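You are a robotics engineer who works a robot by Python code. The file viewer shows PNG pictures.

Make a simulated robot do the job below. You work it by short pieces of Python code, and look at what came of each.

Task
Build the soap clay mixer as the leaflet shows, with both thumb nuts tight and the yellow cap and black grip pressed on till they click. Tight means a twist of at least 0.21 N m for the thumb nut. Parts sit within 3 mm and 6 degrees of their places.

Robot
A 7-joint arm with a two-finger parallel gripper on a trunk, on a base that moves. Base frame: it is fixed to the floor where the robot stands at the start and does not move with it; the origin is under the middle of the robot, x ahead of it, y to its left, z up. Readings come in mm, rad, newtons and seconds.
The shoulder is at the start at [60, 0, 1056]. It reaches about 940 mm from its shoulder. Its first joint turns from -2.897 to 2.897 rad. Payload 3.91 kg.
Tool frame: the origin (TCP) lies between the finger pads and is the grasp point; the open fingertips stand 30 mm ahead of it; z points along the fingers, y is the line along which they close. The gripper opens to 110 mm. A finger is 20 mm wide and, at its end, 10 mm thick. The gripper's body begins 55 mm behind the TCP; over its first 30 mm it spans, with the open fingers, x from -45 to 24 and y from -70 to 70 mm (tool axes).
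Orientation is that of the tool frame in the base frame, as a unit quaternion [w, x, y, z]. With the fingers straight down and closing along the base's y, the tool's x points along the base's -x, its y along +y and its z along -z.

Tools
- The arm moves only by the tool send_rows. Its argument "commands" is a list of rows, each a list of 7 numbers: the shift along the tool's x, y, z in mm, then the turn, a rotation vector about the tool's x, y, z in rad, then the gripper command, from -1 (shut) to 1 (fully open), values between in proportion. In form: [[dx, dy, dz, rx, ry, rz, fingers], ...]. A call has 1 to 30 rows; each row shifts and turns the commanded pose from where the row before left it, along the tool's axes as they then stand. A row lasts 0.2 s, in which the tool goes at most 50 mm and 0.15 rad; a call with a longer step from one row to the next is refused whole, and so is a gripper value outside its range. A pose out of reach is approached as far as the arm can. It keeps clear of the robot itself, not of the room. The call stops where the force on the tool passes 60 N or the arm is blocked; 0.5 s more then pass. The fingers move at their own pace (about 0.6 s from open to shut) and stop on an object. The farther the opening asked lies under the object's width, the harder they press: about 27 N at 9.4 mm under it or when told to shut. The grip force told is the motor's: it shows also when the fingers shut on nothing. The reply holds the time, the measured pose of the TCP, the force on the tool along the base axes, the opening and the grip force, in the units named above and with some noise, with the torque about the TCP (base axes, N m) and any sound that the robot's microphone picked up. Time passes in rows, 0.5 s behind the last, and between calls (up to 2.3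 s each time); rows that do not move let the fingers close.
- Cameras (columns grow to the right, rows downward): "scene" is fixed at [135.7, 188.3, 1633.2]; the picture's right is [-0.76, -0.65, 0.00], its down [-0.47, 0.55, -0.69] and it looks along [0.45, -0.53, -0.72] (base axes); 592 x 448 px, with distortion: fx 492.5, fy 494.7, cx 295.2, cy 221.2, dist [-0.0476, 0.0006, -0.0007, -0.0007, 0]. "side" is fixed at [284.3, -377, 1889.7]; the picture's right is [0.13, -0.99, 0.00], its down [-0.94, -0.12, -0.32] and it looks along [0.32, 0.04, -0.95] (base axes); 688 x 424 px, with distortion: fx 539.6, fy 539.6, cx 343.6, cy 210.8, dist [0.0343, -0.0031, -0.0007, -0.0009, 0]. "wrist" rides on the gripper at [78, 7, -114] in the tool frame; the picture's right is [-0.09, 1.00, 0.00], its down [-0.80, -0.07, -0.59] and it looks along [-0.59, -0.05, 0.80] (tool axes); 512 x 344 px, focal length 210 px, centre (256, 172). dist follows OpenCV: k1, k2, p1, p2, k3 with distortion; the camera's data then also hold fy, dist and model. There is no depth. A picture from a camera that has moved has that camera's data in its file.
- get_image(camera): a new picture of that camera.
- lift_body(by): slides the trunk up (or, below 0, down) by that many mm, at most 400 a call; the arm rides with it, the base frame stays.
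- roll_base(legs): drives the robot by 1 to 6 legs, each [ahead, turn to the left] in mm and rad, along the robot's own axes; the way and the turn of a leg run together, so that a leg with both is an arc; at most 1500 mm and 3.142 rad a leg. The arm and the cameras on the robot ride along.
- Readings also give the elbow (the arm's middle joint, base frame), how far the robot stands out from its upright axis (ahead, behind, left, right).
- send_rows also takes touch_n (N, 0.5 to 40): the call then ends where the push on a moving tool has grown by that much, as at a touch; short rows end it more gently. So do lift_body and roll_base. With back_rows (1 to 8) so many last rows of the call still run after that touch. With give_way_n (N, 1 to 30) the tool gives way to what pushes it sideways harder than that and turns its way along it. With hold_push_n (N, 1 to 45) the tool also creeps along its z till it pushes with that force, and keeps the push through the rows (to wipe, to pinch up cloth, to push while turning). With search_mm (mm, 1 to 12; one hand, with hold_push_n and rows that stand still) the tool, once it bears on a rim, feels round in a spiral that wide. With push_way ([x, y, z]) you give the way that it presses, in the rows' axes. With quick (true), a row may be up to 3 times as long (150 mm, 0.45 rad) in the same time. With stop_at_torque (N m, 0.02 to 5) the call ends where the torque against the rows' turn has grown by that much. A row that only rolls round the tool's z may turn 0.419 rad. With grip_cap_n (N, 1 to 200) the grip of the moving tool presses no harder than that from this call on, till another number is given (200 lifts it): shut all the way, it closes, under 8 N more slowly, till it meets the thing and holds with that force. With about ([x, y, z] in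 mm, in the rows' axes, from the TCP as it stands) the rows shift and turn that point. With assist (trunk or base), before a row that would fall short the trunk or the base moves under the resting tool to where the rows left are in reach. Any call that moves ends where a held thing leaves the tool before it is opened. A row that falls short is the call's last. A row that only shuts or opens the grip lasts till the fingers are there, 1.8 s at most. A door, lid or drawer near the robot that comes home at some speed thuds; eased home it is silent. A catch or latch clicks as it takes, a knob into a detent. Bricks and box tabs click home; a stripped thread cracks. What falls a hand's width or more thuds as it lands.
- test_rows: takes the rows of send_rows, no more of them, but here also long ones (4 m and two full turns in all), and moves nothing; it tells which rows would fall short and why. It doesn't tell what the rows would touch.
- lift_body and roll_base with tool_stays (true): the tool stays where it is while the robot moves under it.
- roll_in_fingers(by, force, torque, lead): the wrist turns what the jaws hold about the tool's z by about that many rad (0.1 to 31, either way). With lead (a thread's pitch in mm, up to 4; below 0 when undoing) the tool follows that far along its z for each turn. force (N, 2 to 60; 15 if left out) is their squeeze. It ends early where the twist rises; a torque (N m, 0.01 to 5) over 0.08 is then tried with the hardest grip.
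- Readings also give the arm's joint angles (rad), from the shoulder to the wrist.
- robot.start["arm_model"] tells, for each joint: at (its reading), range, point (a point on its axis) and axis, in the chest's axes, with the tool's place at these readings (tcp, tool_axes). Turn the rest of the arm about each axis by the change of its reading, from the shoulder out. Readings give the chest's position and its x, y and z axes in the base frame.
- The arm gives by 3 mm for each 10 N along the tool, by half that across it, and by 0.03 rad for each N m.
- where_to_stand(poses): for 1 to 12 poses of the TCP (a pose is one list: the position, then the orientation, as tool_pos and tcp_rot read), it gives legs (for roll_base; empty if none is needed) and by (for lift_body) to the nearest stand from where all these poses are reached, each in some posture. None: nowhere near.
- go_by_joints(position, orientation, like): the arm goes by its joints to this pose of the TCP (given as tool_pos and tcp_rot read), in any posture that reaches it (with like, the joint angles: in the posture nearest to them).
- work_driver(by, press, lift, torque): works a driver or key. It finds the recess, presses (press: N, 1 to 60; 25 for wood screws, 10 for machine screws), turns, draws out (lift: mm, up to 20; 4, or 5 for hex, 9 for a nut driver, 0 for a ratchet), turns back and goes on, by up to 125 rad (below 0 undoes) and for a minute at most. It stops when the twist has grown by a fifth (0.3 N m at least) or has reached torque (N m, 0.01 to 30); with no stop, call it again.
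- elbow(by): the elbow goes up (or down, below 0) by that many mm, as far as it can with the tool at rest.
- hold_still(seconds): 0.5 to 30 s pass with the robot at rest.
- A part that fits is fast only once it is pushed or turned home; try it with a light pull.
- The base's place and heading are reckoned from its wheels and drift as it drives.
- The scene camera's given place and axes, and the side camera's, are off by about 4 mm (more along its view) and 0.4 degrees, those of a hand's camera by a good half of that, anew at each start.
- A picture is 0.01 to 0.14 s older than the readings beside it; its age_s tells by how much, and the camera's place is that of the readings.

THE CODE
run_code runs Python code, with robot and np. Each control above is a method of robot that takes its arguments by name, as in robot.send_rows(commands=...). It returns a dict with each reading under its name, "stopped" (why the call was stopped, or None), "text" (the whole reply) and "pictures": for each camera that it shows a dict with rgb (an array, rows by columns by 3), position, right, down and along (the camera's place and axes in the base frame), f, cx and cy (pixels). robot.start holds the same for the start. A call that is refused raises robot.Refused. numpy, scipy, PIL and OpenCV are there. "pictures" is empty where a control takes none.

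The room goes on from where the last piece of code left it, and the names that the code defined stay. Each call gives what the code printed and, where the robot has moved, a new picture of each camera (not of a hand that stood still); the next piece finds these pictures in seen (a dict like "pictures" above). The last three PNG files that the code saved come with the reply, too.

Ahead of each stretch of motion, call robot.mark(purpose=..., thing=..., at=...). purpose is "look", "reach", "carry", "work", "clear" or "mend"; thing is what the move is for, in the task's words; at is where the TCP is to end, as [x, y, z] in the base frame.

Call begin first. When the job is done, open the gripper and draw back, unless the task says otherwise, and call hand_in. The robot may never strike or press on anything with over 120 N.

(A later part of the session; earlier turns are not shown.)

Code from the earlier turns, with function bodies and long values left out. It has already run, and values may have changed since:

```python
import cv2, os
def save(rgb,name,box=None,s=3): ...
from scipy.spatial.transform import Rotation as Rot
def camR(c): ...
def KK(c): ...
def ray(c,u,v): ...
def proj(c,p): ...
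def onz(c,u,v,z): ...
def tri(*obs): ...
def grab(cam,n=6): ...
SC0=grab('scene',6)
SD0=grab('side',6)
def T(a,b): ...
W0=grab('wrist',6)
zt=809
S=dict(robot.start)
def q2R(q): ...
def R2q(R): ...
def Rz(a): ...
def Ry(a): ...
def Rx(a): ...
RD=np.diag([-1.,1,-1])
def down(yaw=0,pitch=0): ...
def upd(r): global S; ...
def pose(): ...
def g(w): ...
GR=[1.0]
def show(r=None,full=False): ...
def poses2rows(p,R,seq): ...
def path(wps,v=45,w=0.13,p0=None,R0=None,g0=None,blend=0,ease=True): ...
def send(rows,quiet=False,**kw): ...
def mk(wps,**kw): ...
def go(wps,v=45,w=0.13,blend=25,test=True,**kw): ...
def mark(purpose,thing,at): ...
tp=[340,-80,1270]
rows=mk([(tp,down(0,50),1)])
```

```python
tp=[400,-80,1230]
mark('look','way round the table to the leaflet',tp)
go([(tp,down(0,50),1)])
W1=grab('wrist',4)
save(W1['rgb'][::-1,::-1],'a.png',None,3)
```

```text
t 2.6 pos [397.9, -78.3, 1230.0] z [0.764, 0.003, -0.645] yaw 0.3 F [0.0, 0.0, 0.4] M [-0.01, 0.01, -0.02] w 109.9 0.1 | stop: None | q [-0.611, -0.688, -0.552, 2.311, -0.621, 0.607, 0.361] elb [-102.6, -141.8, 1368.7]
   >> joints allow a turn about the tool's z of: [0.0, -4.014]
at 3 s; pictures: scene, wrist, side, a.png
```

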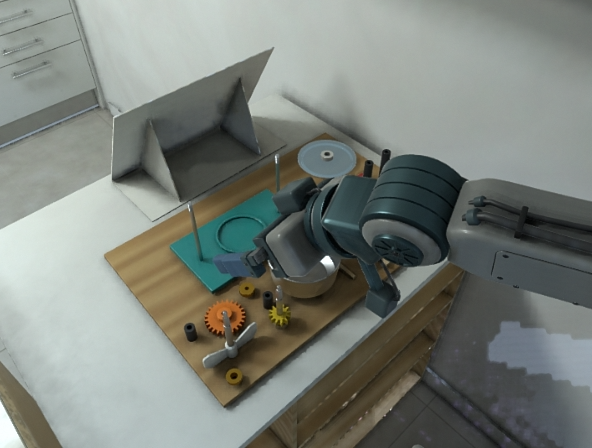

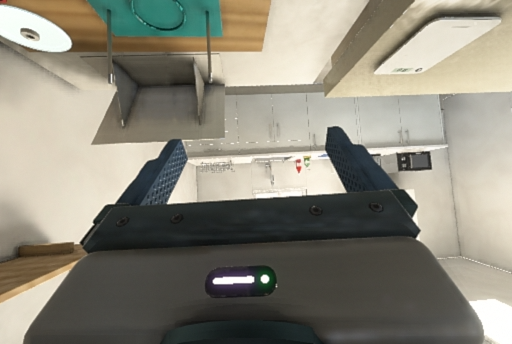

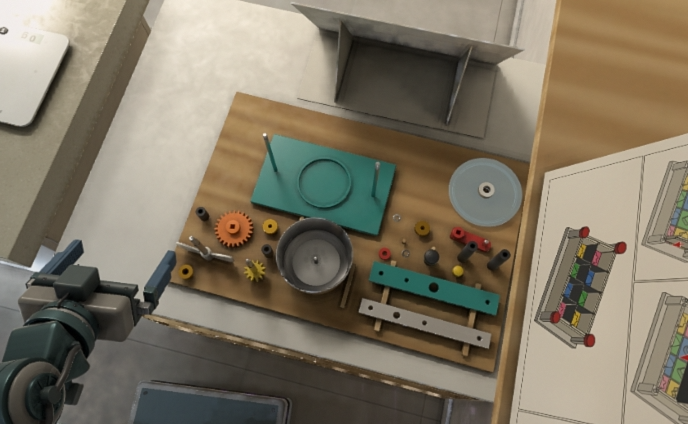

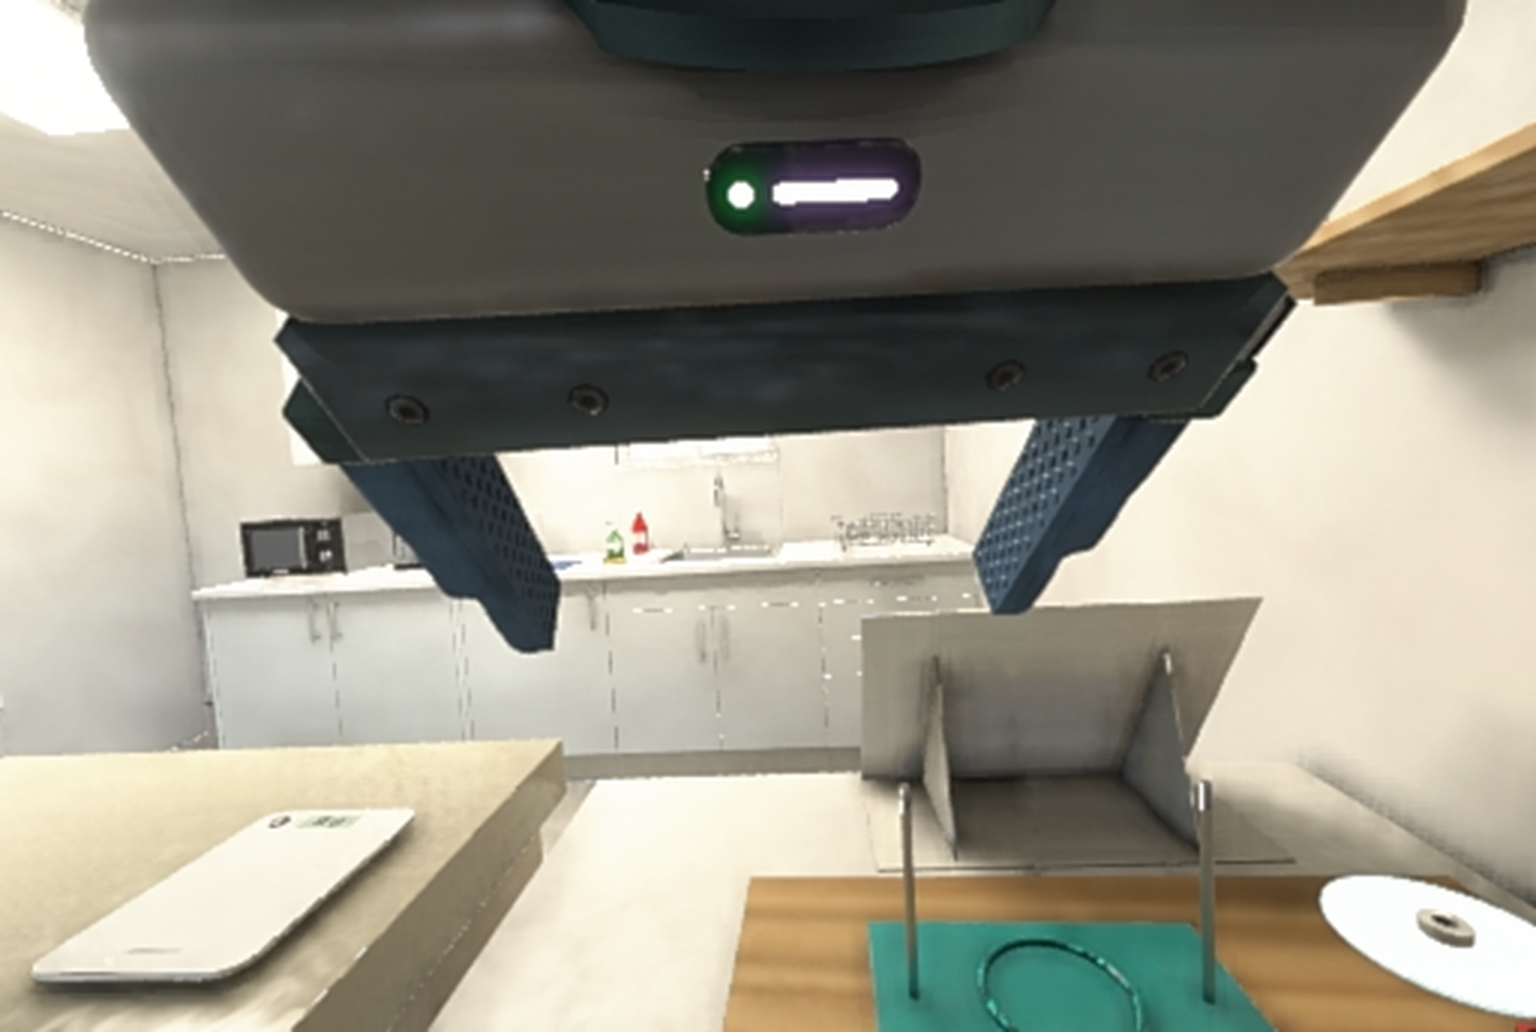

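```python
def uvf(x,y,s=3): return (511.5-x/s,343.5-y/s)
def plane_from(c,a,b):
    n=np.cross(ray(c,*a),ray(c,*b)); n/=np.linalg.norm(n); return n,n@c['position']
n1,d1=plane_from(W1,uvf(1290,250),uvf(1536,125)); n2,d2=plane_from(SD0,(1280/2.3,0),(1130/2.3,975/2.3))
for x in (300,600,900):
    yz=np.linalg.solve(np.array([n1[1:],n2[1:]]),[d1-n1[0]*x,d2-n2[0]*x]); print('shelf top front edge',x,yz)
print('island far corner', [onz(W1,*uvf(560,741),z) for z in (900,950,1000)], onz(W1,*uvf(0,757),950))
print('kitchen top left',onz(W1,*uvf(195,592),900),'kick',onz(W1,*uvf(600,778),0),onz(W1,*uvf(215,735),0),onz(W1,*uvf(172,748),0))
n1,d1=plane_from(W1,uvf(560,741),uvf(290,1030)); n2,d2=plane_from(SD0,(375/3,0),(28/3,772/3))
for x in (450,800,1100):
    yz=np.linalg.solve(np.array([n1[1:],n2[1:]]),[d1-n1[0]*x,d2-n2[0]*x]); print('island edge',x,yz)
print(S['stands out'],S['robot x, y, heading'])
```

```text
shelf top front edge 300 [-499.47 1425.58]
shelf top front edge 600 [-537.84 1416.15]
shelf top front edge 900 [-576.2  1406.71]
island far corner [array([1113.57,  190.74,  900.  ]), array([990.37, 152.64, 950.  ]), array([ 867.17,  114.55, 1000.  ])] [1085.04  882.21  950.  ]
kitchen top left [3025.04 2251.15  900.  ] kick [2899.48  589.01    0.  ] [3806.02 2895.21    0.  ] [3658.92 2997.87    0.  ]
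island edge 450 [261.87 909.38]
island edge 800 [230.31 898.82]
island edge 1100 [203.26 889.77]
[428.0, 250.0, 258.0, 258.0] [1.4, 0.7, 0.0]
at 3 s; pictures: none, as the robot has not moved
```

```python
TH=np.radians(-6.65)
Xp=np.array([np.cos(TH),np.sin(TH),0]); Yp=np.array([-np.sin(TH),np.cos(TH),0]); Zp=np.array([0,0,1.])
TF=np.array([Xp,Yp,Zp])
def toT(p): return np.asarray(p,float)@TF.T
def frT(p): return np.asarray(p,float)@TF
mark('look','leaflet',Rz(83.35)@np.array([398,-78,1230]))
r=upd(robot.roll_base(legs=[[0,float(np.pi/2+TH)]])); show(r); print(r['robot x, y, heading'],r['stands out'])
W2=grab('wrist',4)
save(W2['rgb'][::-1,::-1],'a.png',None,3)
```

```text
t 7.5 pos [119.5, 387.5, 1230.2] z [0.075, 0.76, -0.645] yaw 84.5 F [0.7, -0.4, 0.4] M [0.0, 0.01, 0.0] w 109.9 0.0 | stop: None | q [-0.691, -0.721, -0.581, 2.309, -0.712, 0.648, 0.445] elb [149.2, -119.7, 1358.9]
[-0.2, -1.9, 1.471] [428.0, 258.0, 258.0, 258.0]
at 8 s; pictures: scene, wrist, side, a.png
```

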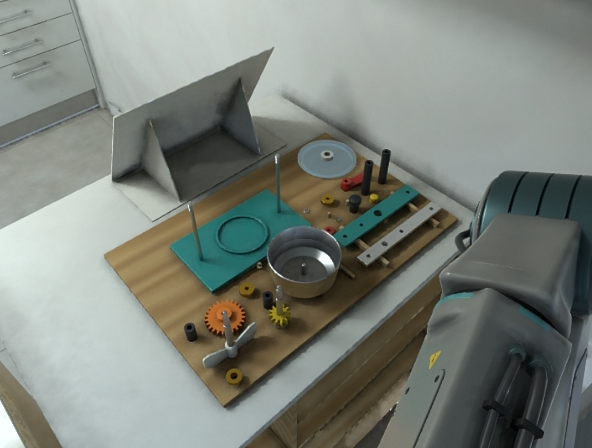

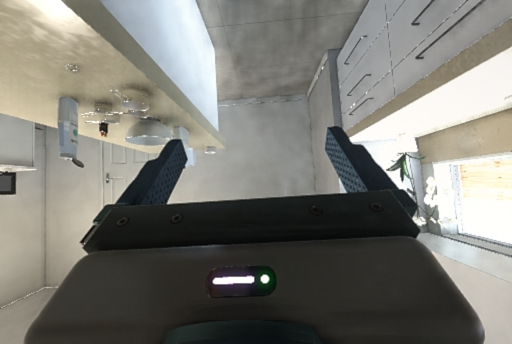

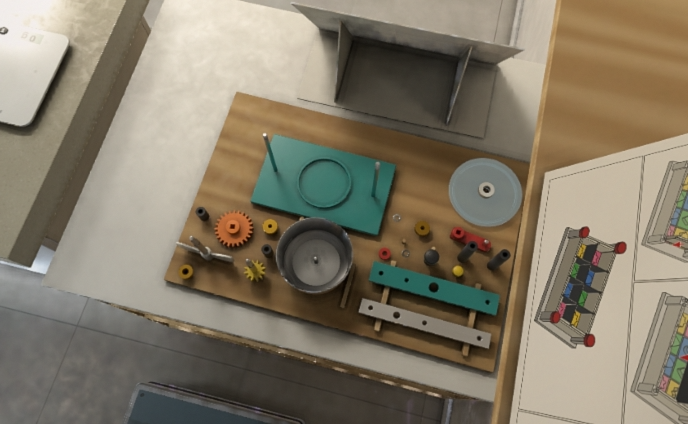

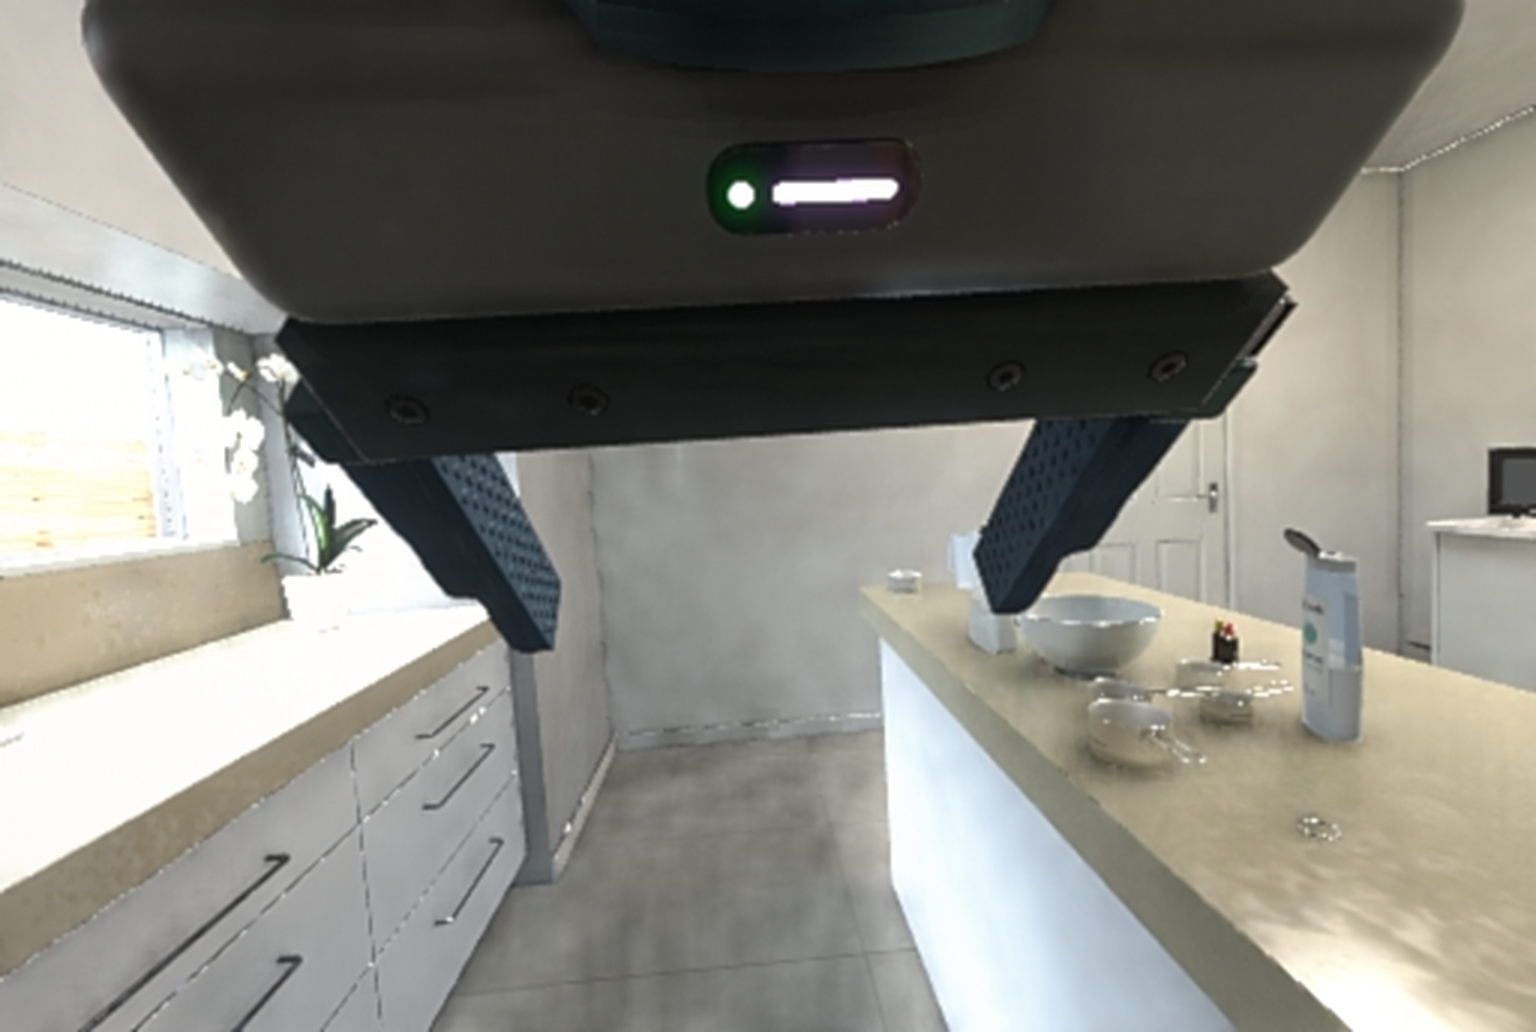

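```python
for n,(x,y,z) in dict(wallL=(617,750,0),wallR=(880,729,0),pillar=(553,882,0),isl_bot_far=(892,885,0),isl_bot_near=(945,1025,0),isl_top_farL=(862,588,900),isl_top_farR=(1085,572,900),isl_top_nearL=(1340,1030,900),isl_topR=(1536,690,900),counter_far=(490,618,900),counter_near=(0,893,900),wall_corner=(1405,660,0),kitchen=(1430,520,900)).items():
    print(n,toT(onz(W2,*uvf(x,y),z)))
print(toT(W2['position']))
```

```text
wallL [-612.79 3156.87    0.  ]
wallR [ 631.56 3166.2     0.  ]
pillar [-621.48 2199.27    0.  ]
isl_bot_far [ 426.56 2049.93    0.  ]
isl_bot_near [ 432.56 1570.54    0.  ]
isl_top_farL [ 384.1 2043.4  900. ]
isl_top_farR [1040.79 2050.02  900.  ]
isl_top_nearL [395.07 597.17 900.  ]
isl_topR [1080.83 1031.08  900.  ]
counter_far [-651.58 1985.94  900.  ]
counter_near [-651.77  850.65  900.  ]
wall_corner [3624.99 3543.59    0.  ]
kitchen [2723.34 2619.01  900.  ]
[  69.39  260.59 1245.3 ]
at 8 s; pictures: none, as the robot has not moved
```

```python
def base():
    x,y,h=S['robot x, y, heading']; p=toT([x,y,0]); return p[0],p[1],np.degrees(h-TH)
mark('look','leaflet',frT([1450,2600,1230]))
r=upd(robot.roll_base(legs=[[1100,0],[1100,0],[707,-1.587],[620,0]])); show(r); print(base(),r['stands out'])
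W3=grab('wrist',3)
save(W3['rgb'][::-1,::-1],'a.png',None,3)
```

```text
t 25.4 pos [1700.2, 2375.0, 1231.6] z [0.759, -0.094, -0.644] yaw -6.9 F [0.2, -0.2, 0.3] M [0.02, 0.06, 0.03] w 109.9 0.0 | stop: None | q [-0.689, -0.721, -0.581, 2.309, -0.712, 0.648, 0.443] elb [1198.3, 2356.9, 1360.8]
   >> cut short: leg 3
(np.float64(1019.5286750344167), np.float64(2640.9334601202218), np.float64(-0.6838597776745369)) [427.0, 251.0, 258.0, 258.0]
at 25 s; pictures: scene, wrist, side, a.png
```

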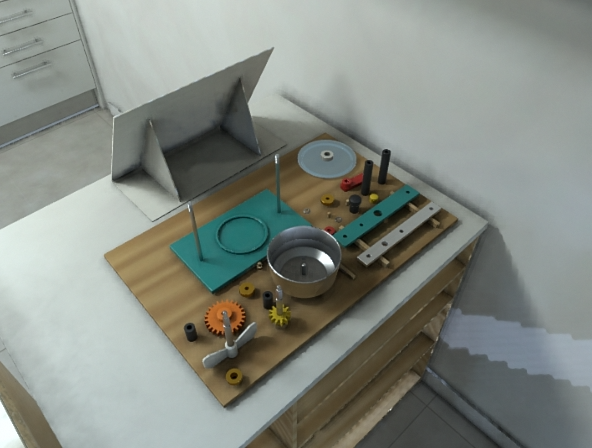

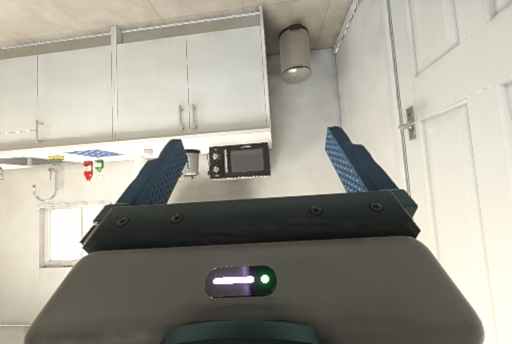

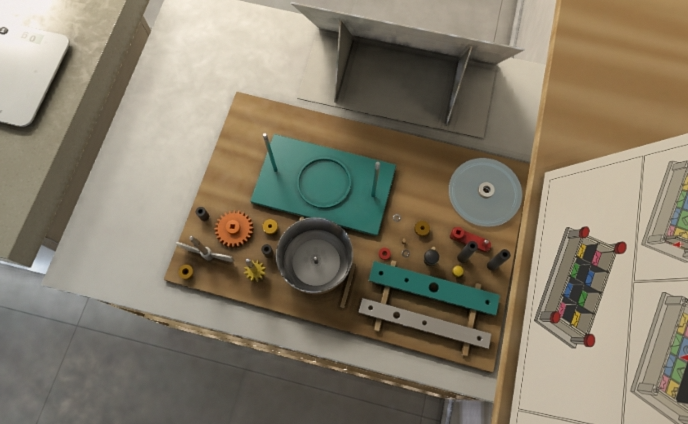

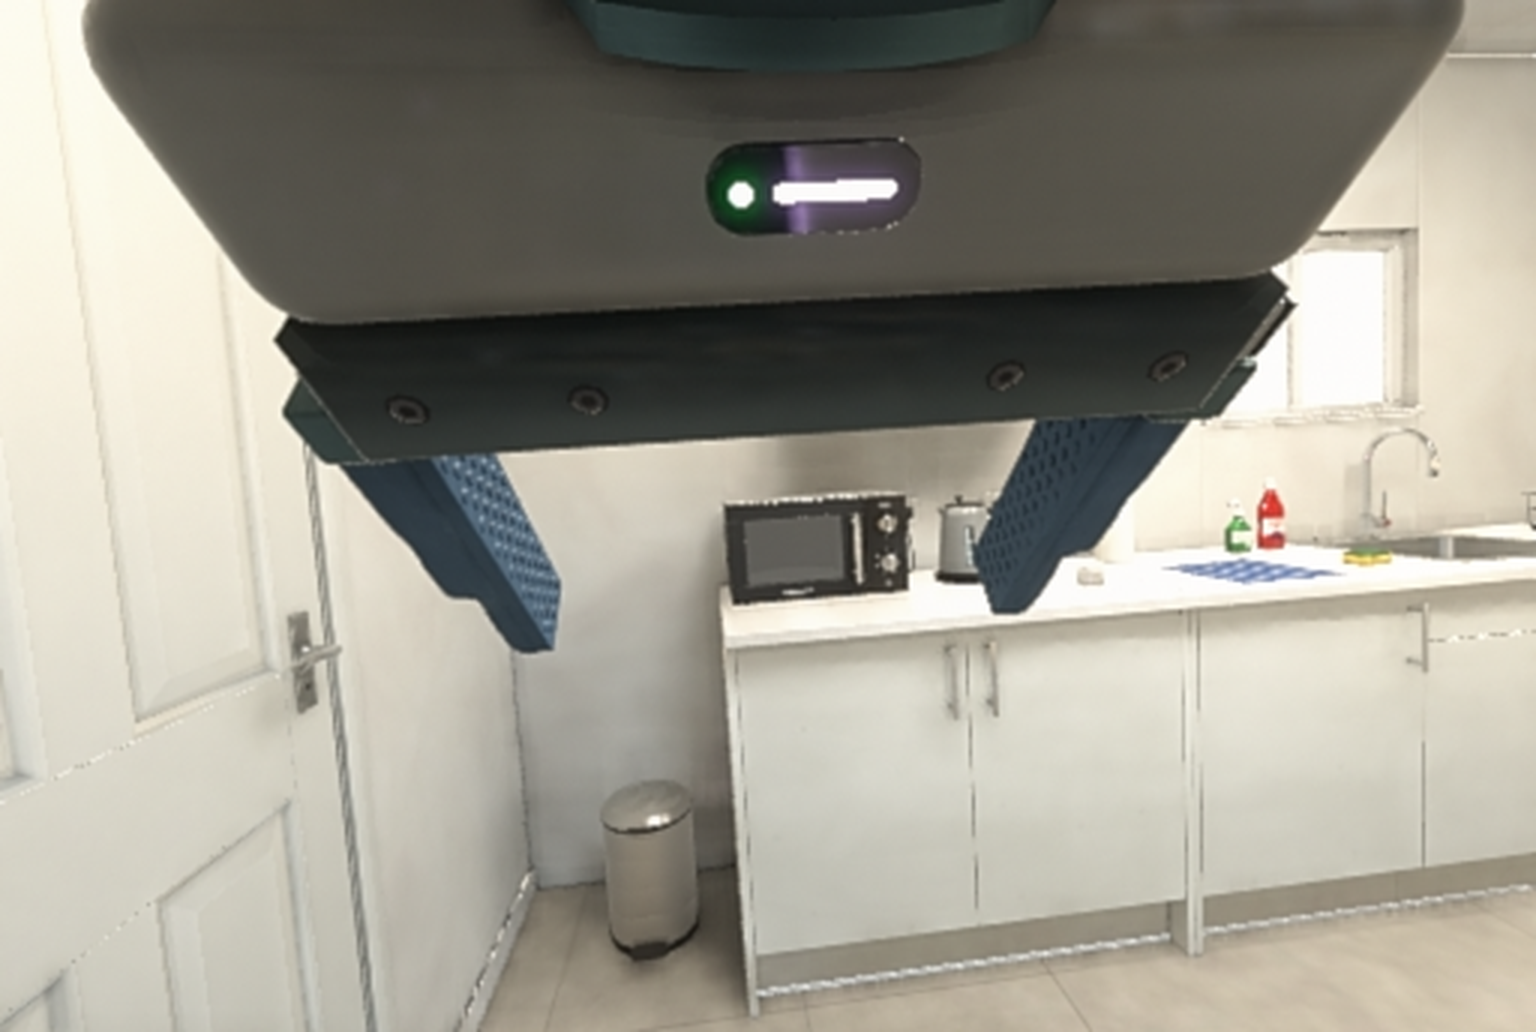

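```python
for n,(x,y,z) in dict(corner=(535,890,0),wall=(470,1030,0),kL=(752,1015,0),kR=(1536,893,0)).items():
    print(n,toT(onz(W3,*uvf(x,y),z)))
mark('look','leaflet',frT([1750,1550,1230]))
r=upd(robot.roll_base(legs=[[200,0],[1010,-1.559]])); show(r); print(base(),r['stands out'])
W4=grab('wrist',3)
save(W4['rgb'][::-1,::-1],'a.png',None,3)
```

```text
corner [3197.9  3251.92    0.  ]
wall [2701.46 3250.41    0.  ]
kL [2658.07 2594.73    0.  ]
kR [2769.62  489.27    0.  ]
t 31.9 pos [1950.0, 1375.0, 1230.5] z [-0.091, -0.759, -0.644] yaw -96.7 F [0.2, 0.7, -0.3] M [0.0, 0.01, 0.02] w 109.9 0.1 | stop: None | q [-0.689, -0.721, -0.583, 2.309, -0.712, 0.646, 0.442] elb [1935.2, 1879.2, 1361.5]
   >> cut short: leg 2
(np.float64(1862.909370990622), np.float64(1988.913574159351), np.float64(-90.5809378337007)) [427.0, 257.0, 258.0, 258.0]
at 32 s; pictures: scene, wrist, side, a.png
```

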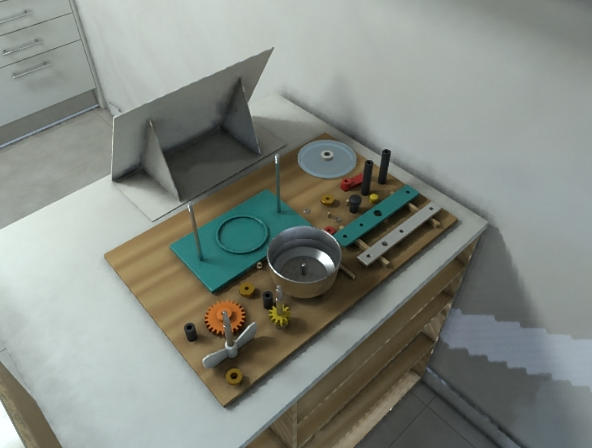

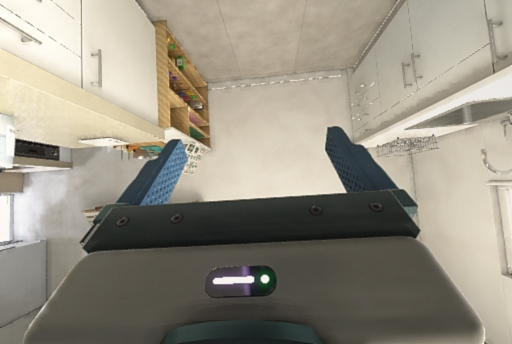

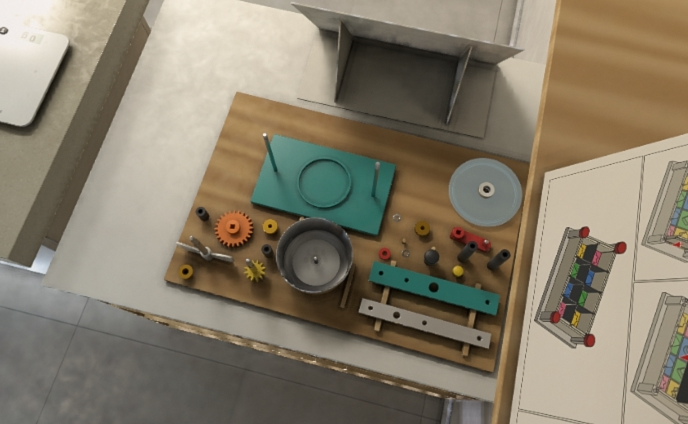

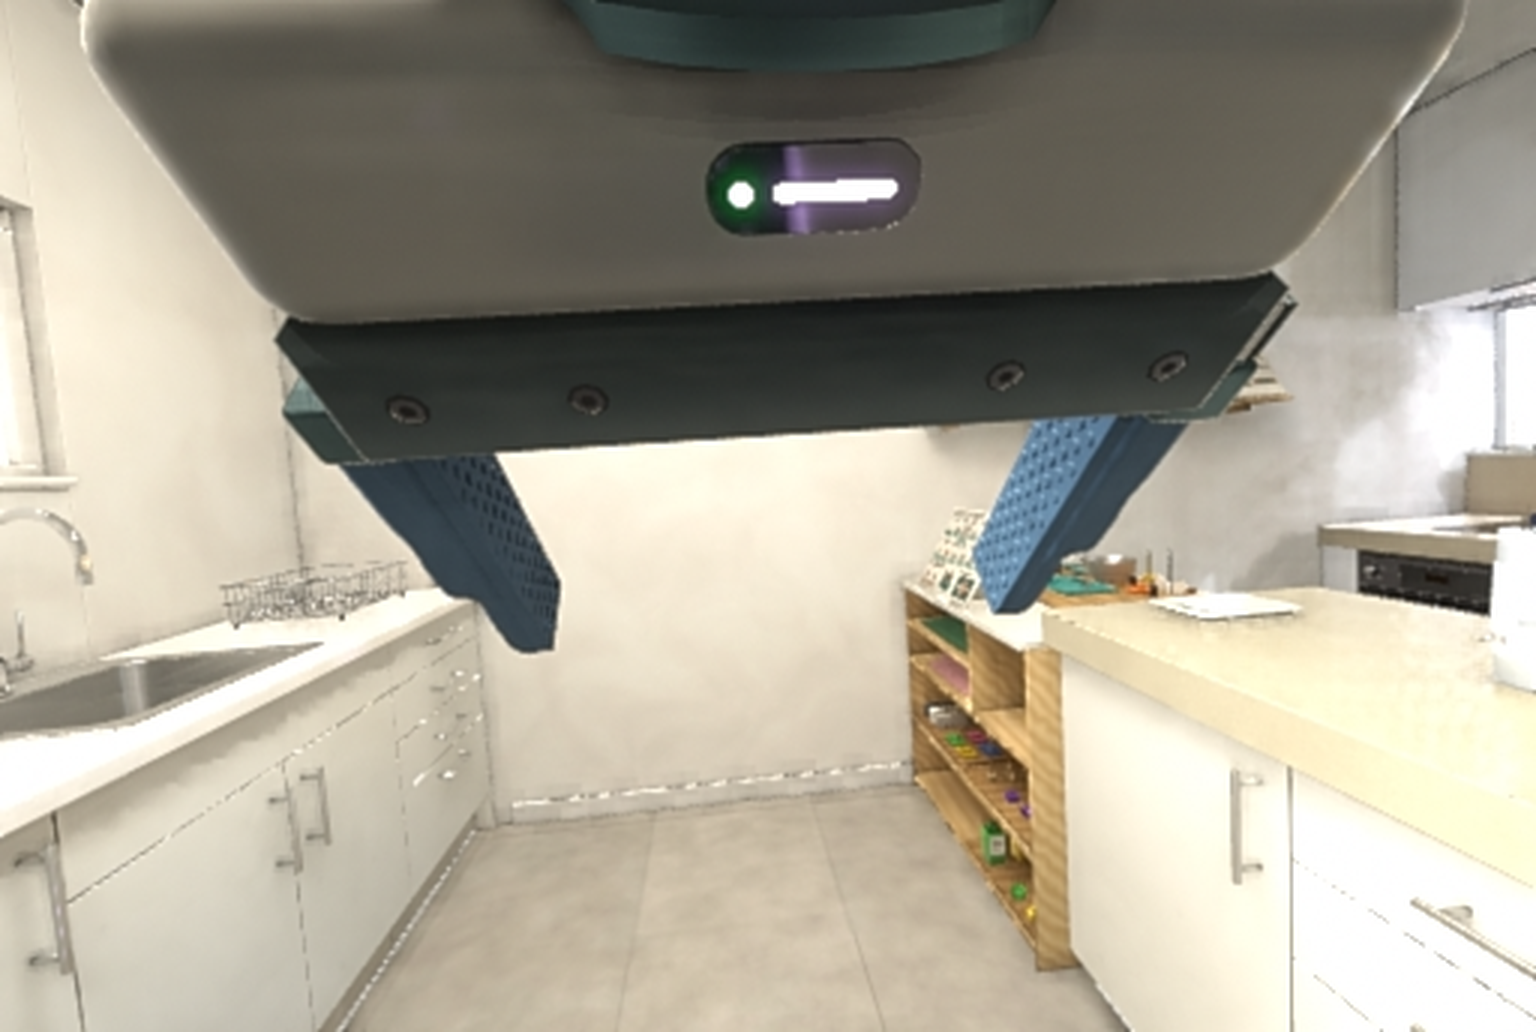

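```python
for n,(x,y,z) in dict(shR=(915,785,0),shL=(1038,970,0),wallL=(500,826,0),topR=(903,584,809),topL=(1030,647,809),isl=(1043,610,900),kit=(350,1030,0)).items():
    print(n,toT(onz(W4,*uvf(x,y),z)))
print(toT([1123.28,163.25,809]),toT([1154.48,53.63,809]),toT([1031.75,-793.5,809]),toT([1113.57,190.74,900]))
```

```text
shR [1141.59 -613.11    0.  ]
shL [1115.76  311.85    0.  ]
wallL [2721.17 -599.65    0.  ]
topR [1171.9  -526.76  809.  ]
topL [1120.02  343.06  809.  ]
isl [1100.69  371.94  900.  ]
kit [2763.45  262.6     0.  ]
[1096.82  292.23  809.  ] [1140.5   186.96  809.  ] [1116.7  -668.68  809.  ] [1083.99  318.41  900.  ]
at 32 s; pictures: none, as the robot has not moved
```

```python
mark('look','leaflet',frT([1290,-200,1230]))
r=upd(robot.roll_base(legs=[[1000,0],[1000,0],[234,-1.56]])); show(r); print(base(),r['stands out'])
W5=grab('wrist',3)
save(W5['rgb'][::-1,::-1],'a.png',None,3)
```

```text
t 45.8 pos [1300.9, -229.2, 1230.2] z [-0.76, 0.083, -0.644] yaw 174.0 F [0.1, -0.9, 0.3] M [-0.01, 0.0, 0.02] w 109.9 0.0 | stop: None | q [-0.688, -0.721, -0.583, 2.311, -0.71, 0.644, 0.442] elb [1806.1, -205.8, 1359.3]
   >> cut short: leg 3
(np.float64(1713.8968786743874), np.float64(-152.5502516228413), np.float64(179.96973302707403)) [427.0, 259.0, 258.0, 258.0]
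at 46 s; pictures: scene, wrist, side, a.png
```

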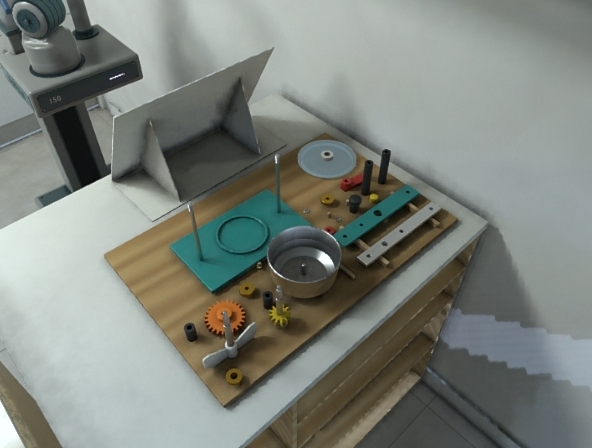

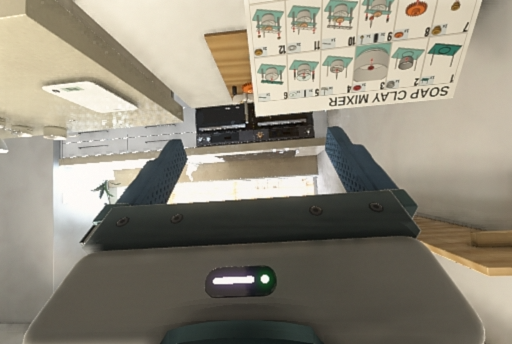

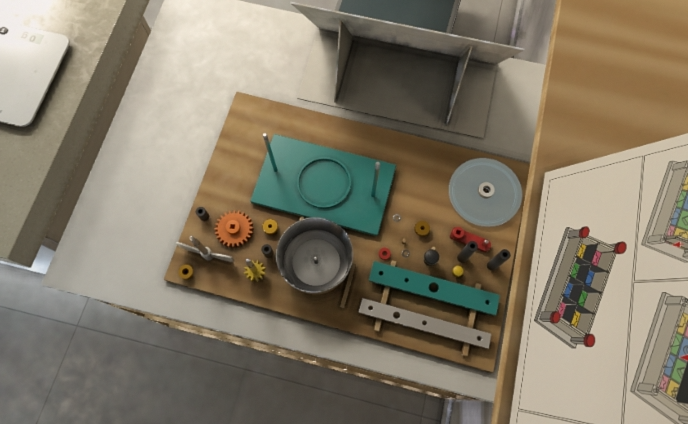

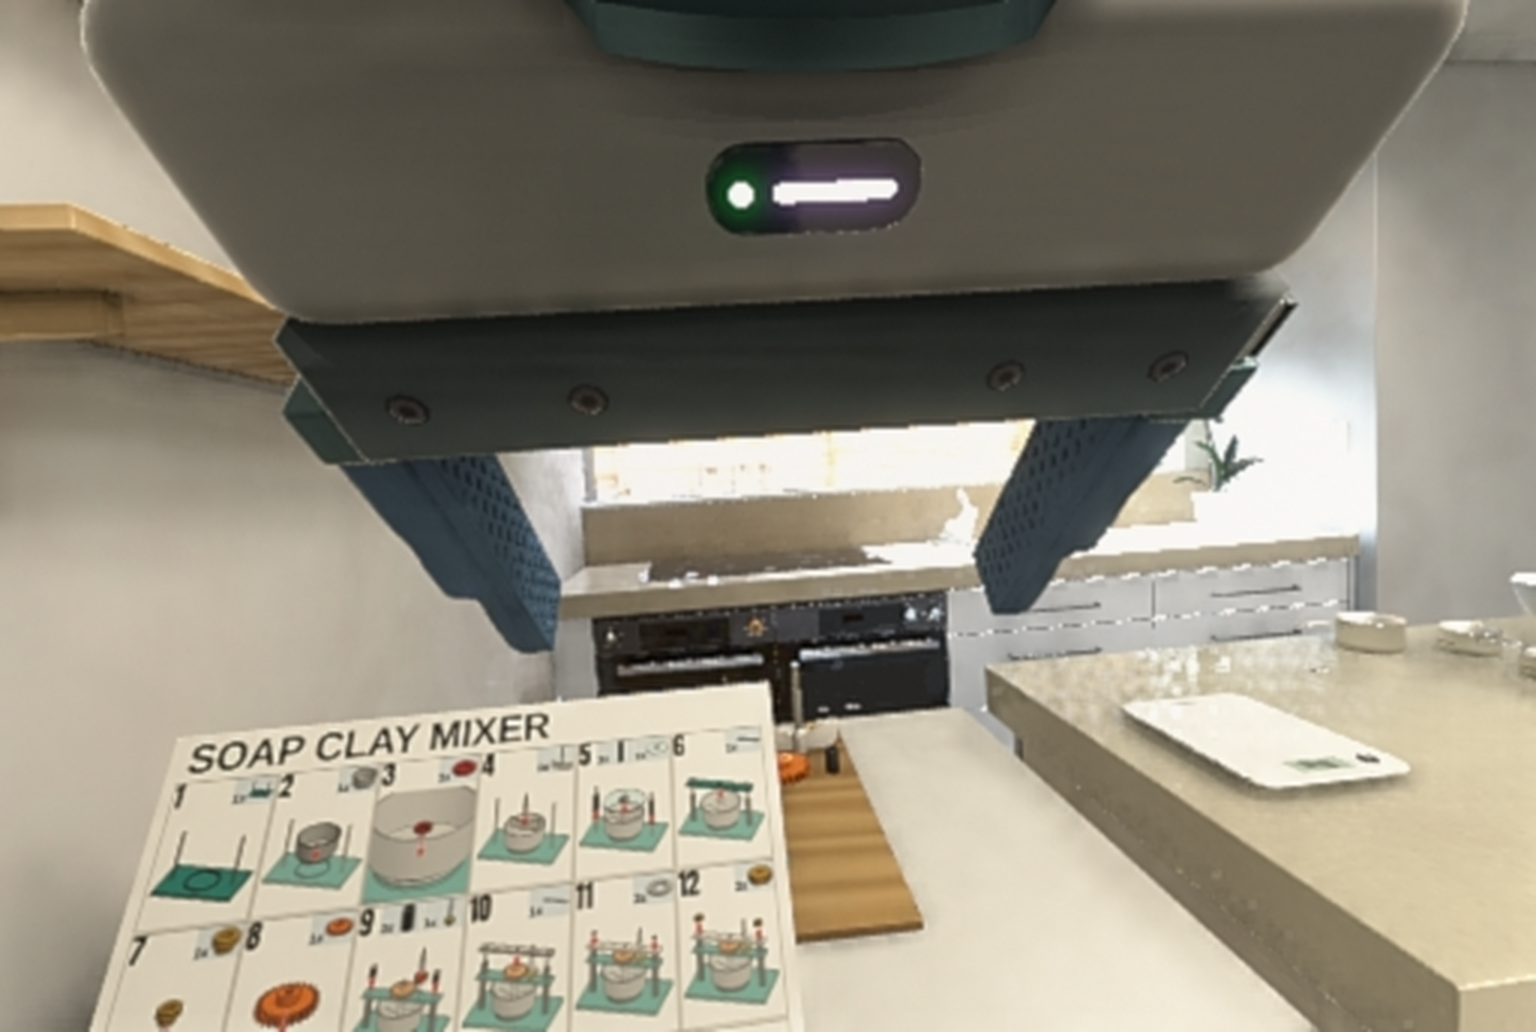

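```python
A=toT(onz(W5,*uvf(177,738),1077)); B=toT(onz(W5,*uvf(768,682),1077)); print(A,B,np.linalg.norm(A-B))
# wrist camera in tool frame
p,R=pose(); CT_p=R.T@(W5['position']-p); CT_R=camR(W5)@R; print(CT_p,CT_R)
Lo=frT(A); Lu=frT((B-A)/np.linalg.norm(B-A)); Lh=np.cross(Lu,[0,0,1.]); print(toT(Lh))
Lv=Lh*0.492+np.array([0,0,-0.871]); Ln=Lh*0.871+np.array([0,0,0.492])
def rectify(c,u0,u1,v0,v1,s=4,O=None):
    O=Lo if O is None else O
    uu,vv=np.meshgrid(np.arange(u0,u1,1/s),np.arange(v0,v1,1/s))
    pts=O+uu[...,None]*Lu+vv[...,None]*Lv
    m=proj(c,pts.reshape(-1,3)).reshape(*uu.shape,2).astype(np.float32)
    return cv2.remap(c['rgb'],m[...,0],m[...,1],cv2.INTER_LANCZOS4)
save(rectify(W5,-20,440,-20,220,3),'a.png',None,1)
```

```text
[ 974.17 -516.93 1077.  ] [ 950.76  -69.82 1077.  ] 447.72372551699
[  76.04    7.22 -115.37] [[-0.09  1.   -0.  ]
 [-0.8  -0.07 -0.6 ]
 [-0.59 -0.05  0.8 ]]
[1.   0.05 0.  ]
at 46 s; pictures: a.png
```

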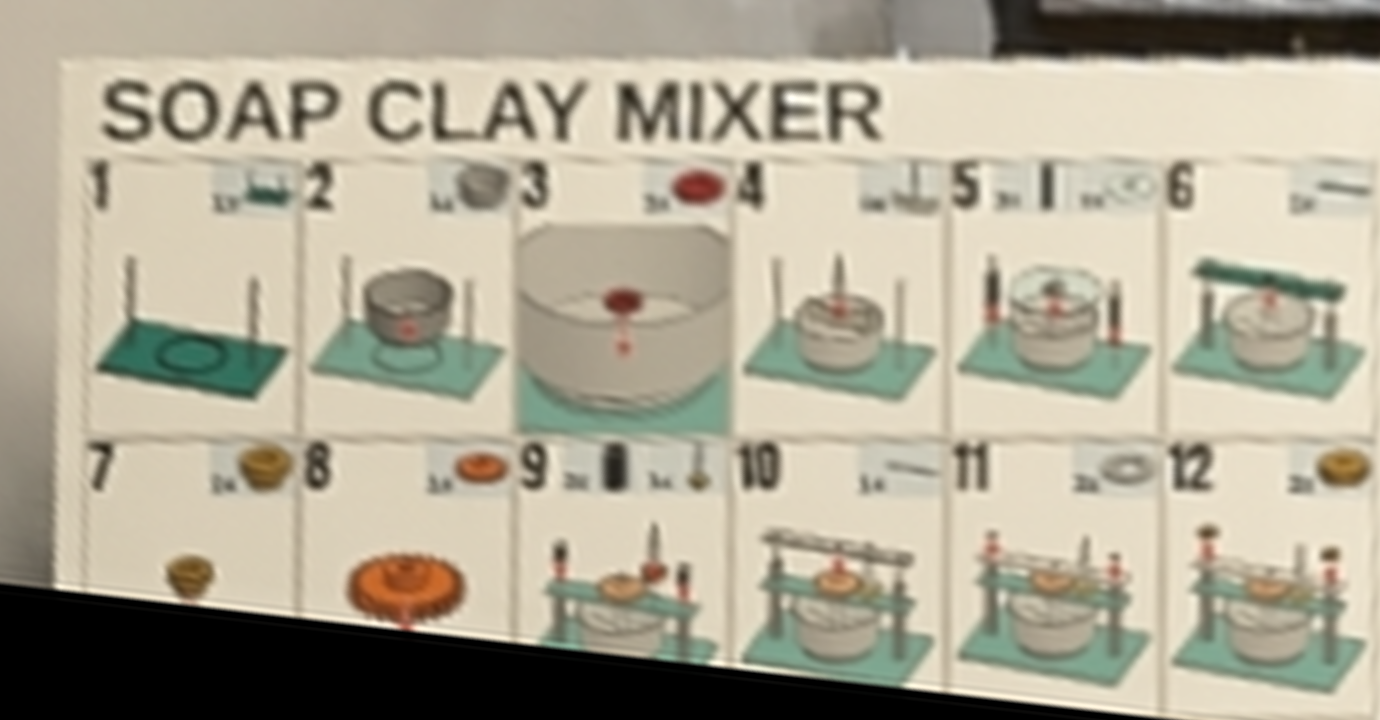

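```python
c0=W5['position']; k=420/447.7
Af=c0+(frT(A)-c0)*k; Bf=c0+(frT(B)-c0)*k; print(toT(Af),toT(Bf))
Lo=Af
def viewpose(u,v,d):
    z=-Ln; x=Lv; y=np.cross(z,x); R=np.c_[x,y,z]
    cam=Lo+u*Lu+v*Lv+d*Ln
    return cam-R@CT_p,R
vp=[viewpose(205,v,200) for v in (118,205,290)]
for p,R in vp: print(toT(p))
rows=mk([(p,R,1) for p,R in vp]); print(robot.test_rows(commands=rows)['text'])
mark('look','leaflet',vp[0][0])
go([(vp[0][0],vp[0][1],1)])
L1=grab('wrist',6)
save(L1['rgb'][::-1,::-1],'a.png',(0,130,512,344),3)
```

```text
[1003.98 -490.08 1087.47] [ 982.02  -70.63 1087.47]
[1087.11 -273.21 1092.57]
[1129.86 -270.97 1016.79]
[1171.62 -268.79  942.76]
every row is in reach
t 50.3 pos [1048.8, -398.7, 1091.9] z [-0.869, 0.06, -0.491] yaw 176.0 F [-0.3, 0.3, -0.8] M [-0.02, 0.03, -0.03] w 109.9 0.0 | stop: None | q [1.923, -0.508, 1.97, 2.101, -0.625, -0.312, 1.037] elb [1508.6, -506.7, 1381.7]
   >> joints allow a turn about the tool's z of: [2.967, -5.061]
at 50 s; pictures: scene, wrist, side, a.png
```

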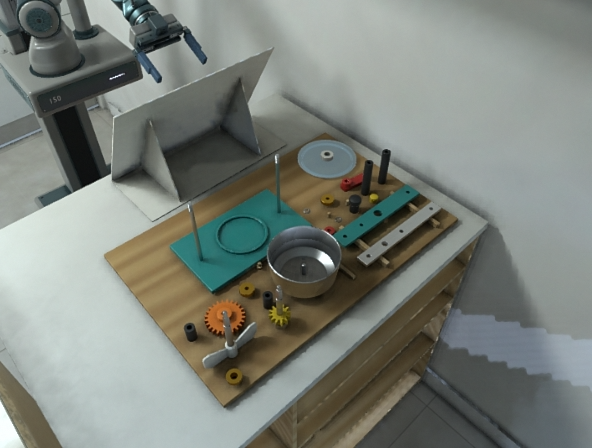

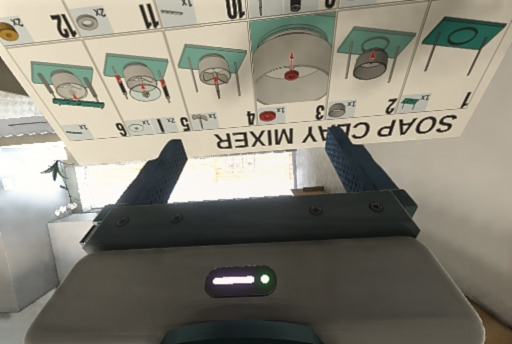

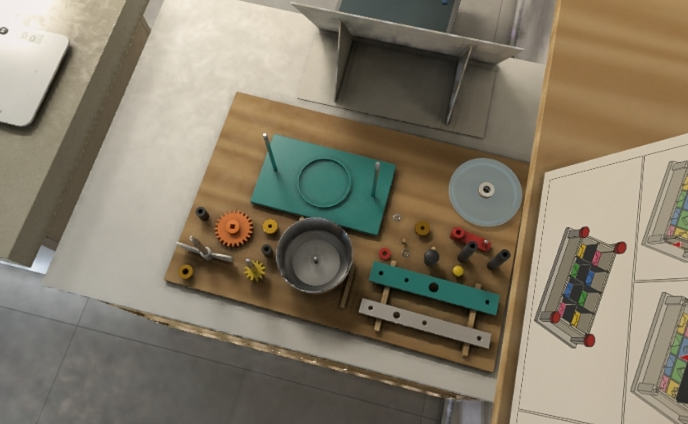

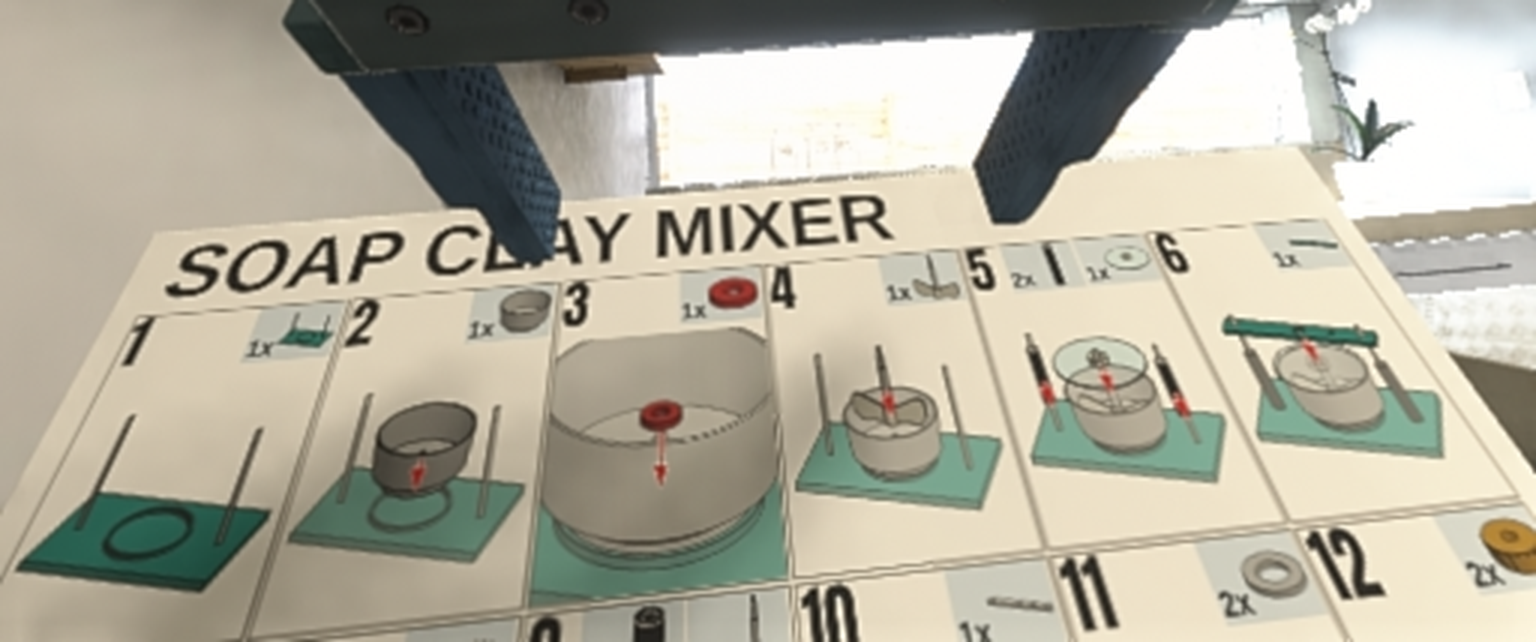

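```python
a=tri((W5,*uvf(177,738)),(L1,*uvf(155,234+390))); b=tri((W5,*uvf(768,682)),(L1,*uvf(1298,147+390)))
print(toT(a[0]),a[1],toT(b[0]),b[1],np.linalg.norm(a[0]-b[0]), (a[0]-Lo)@Ln,(b[0]-Lo)@Ln)
save(rectify(L1,0,420,20,130,4),'a.png',None,1)
if max((a[0]-Lo)@Ln,(b[0]-Lo)@Ln)<20:
    mark('look','leaflet',vp[1][0]); go([(vp[1][0],vp[1][1],1)]); L2=grab('wrist',6)
    save(rectify(L2,0,420,105,220,4),'b.png',None,1)
```

```text
[1003.06 -490.03 1087.4 ] [0.7, 0.7] [ 980.88  -70.58 1087.05] [0.0, 0.0] 420.0343685248047 -0.8377821785603589 -1.197682366706143
t 51.2 pos [1090.1, -398.3, 1017.9] z [-0.87, 0.048, -0.491] yaw 176.8 F [0.8, 0.1, -0.3] M [-0.01, -0.01, 0.0] w 109.9 0.0 | stop: None | q [1.862, -0.707, 1.911, 2.295, -0.447, -0.583, 1.011] elb [1494.4, -569.2, 1336.5]
   >> joints allow a turn about the tool's z of: [2.793, -4.887]
at 51 s; pictures: scene, wrist, side, a.png, b.png
```

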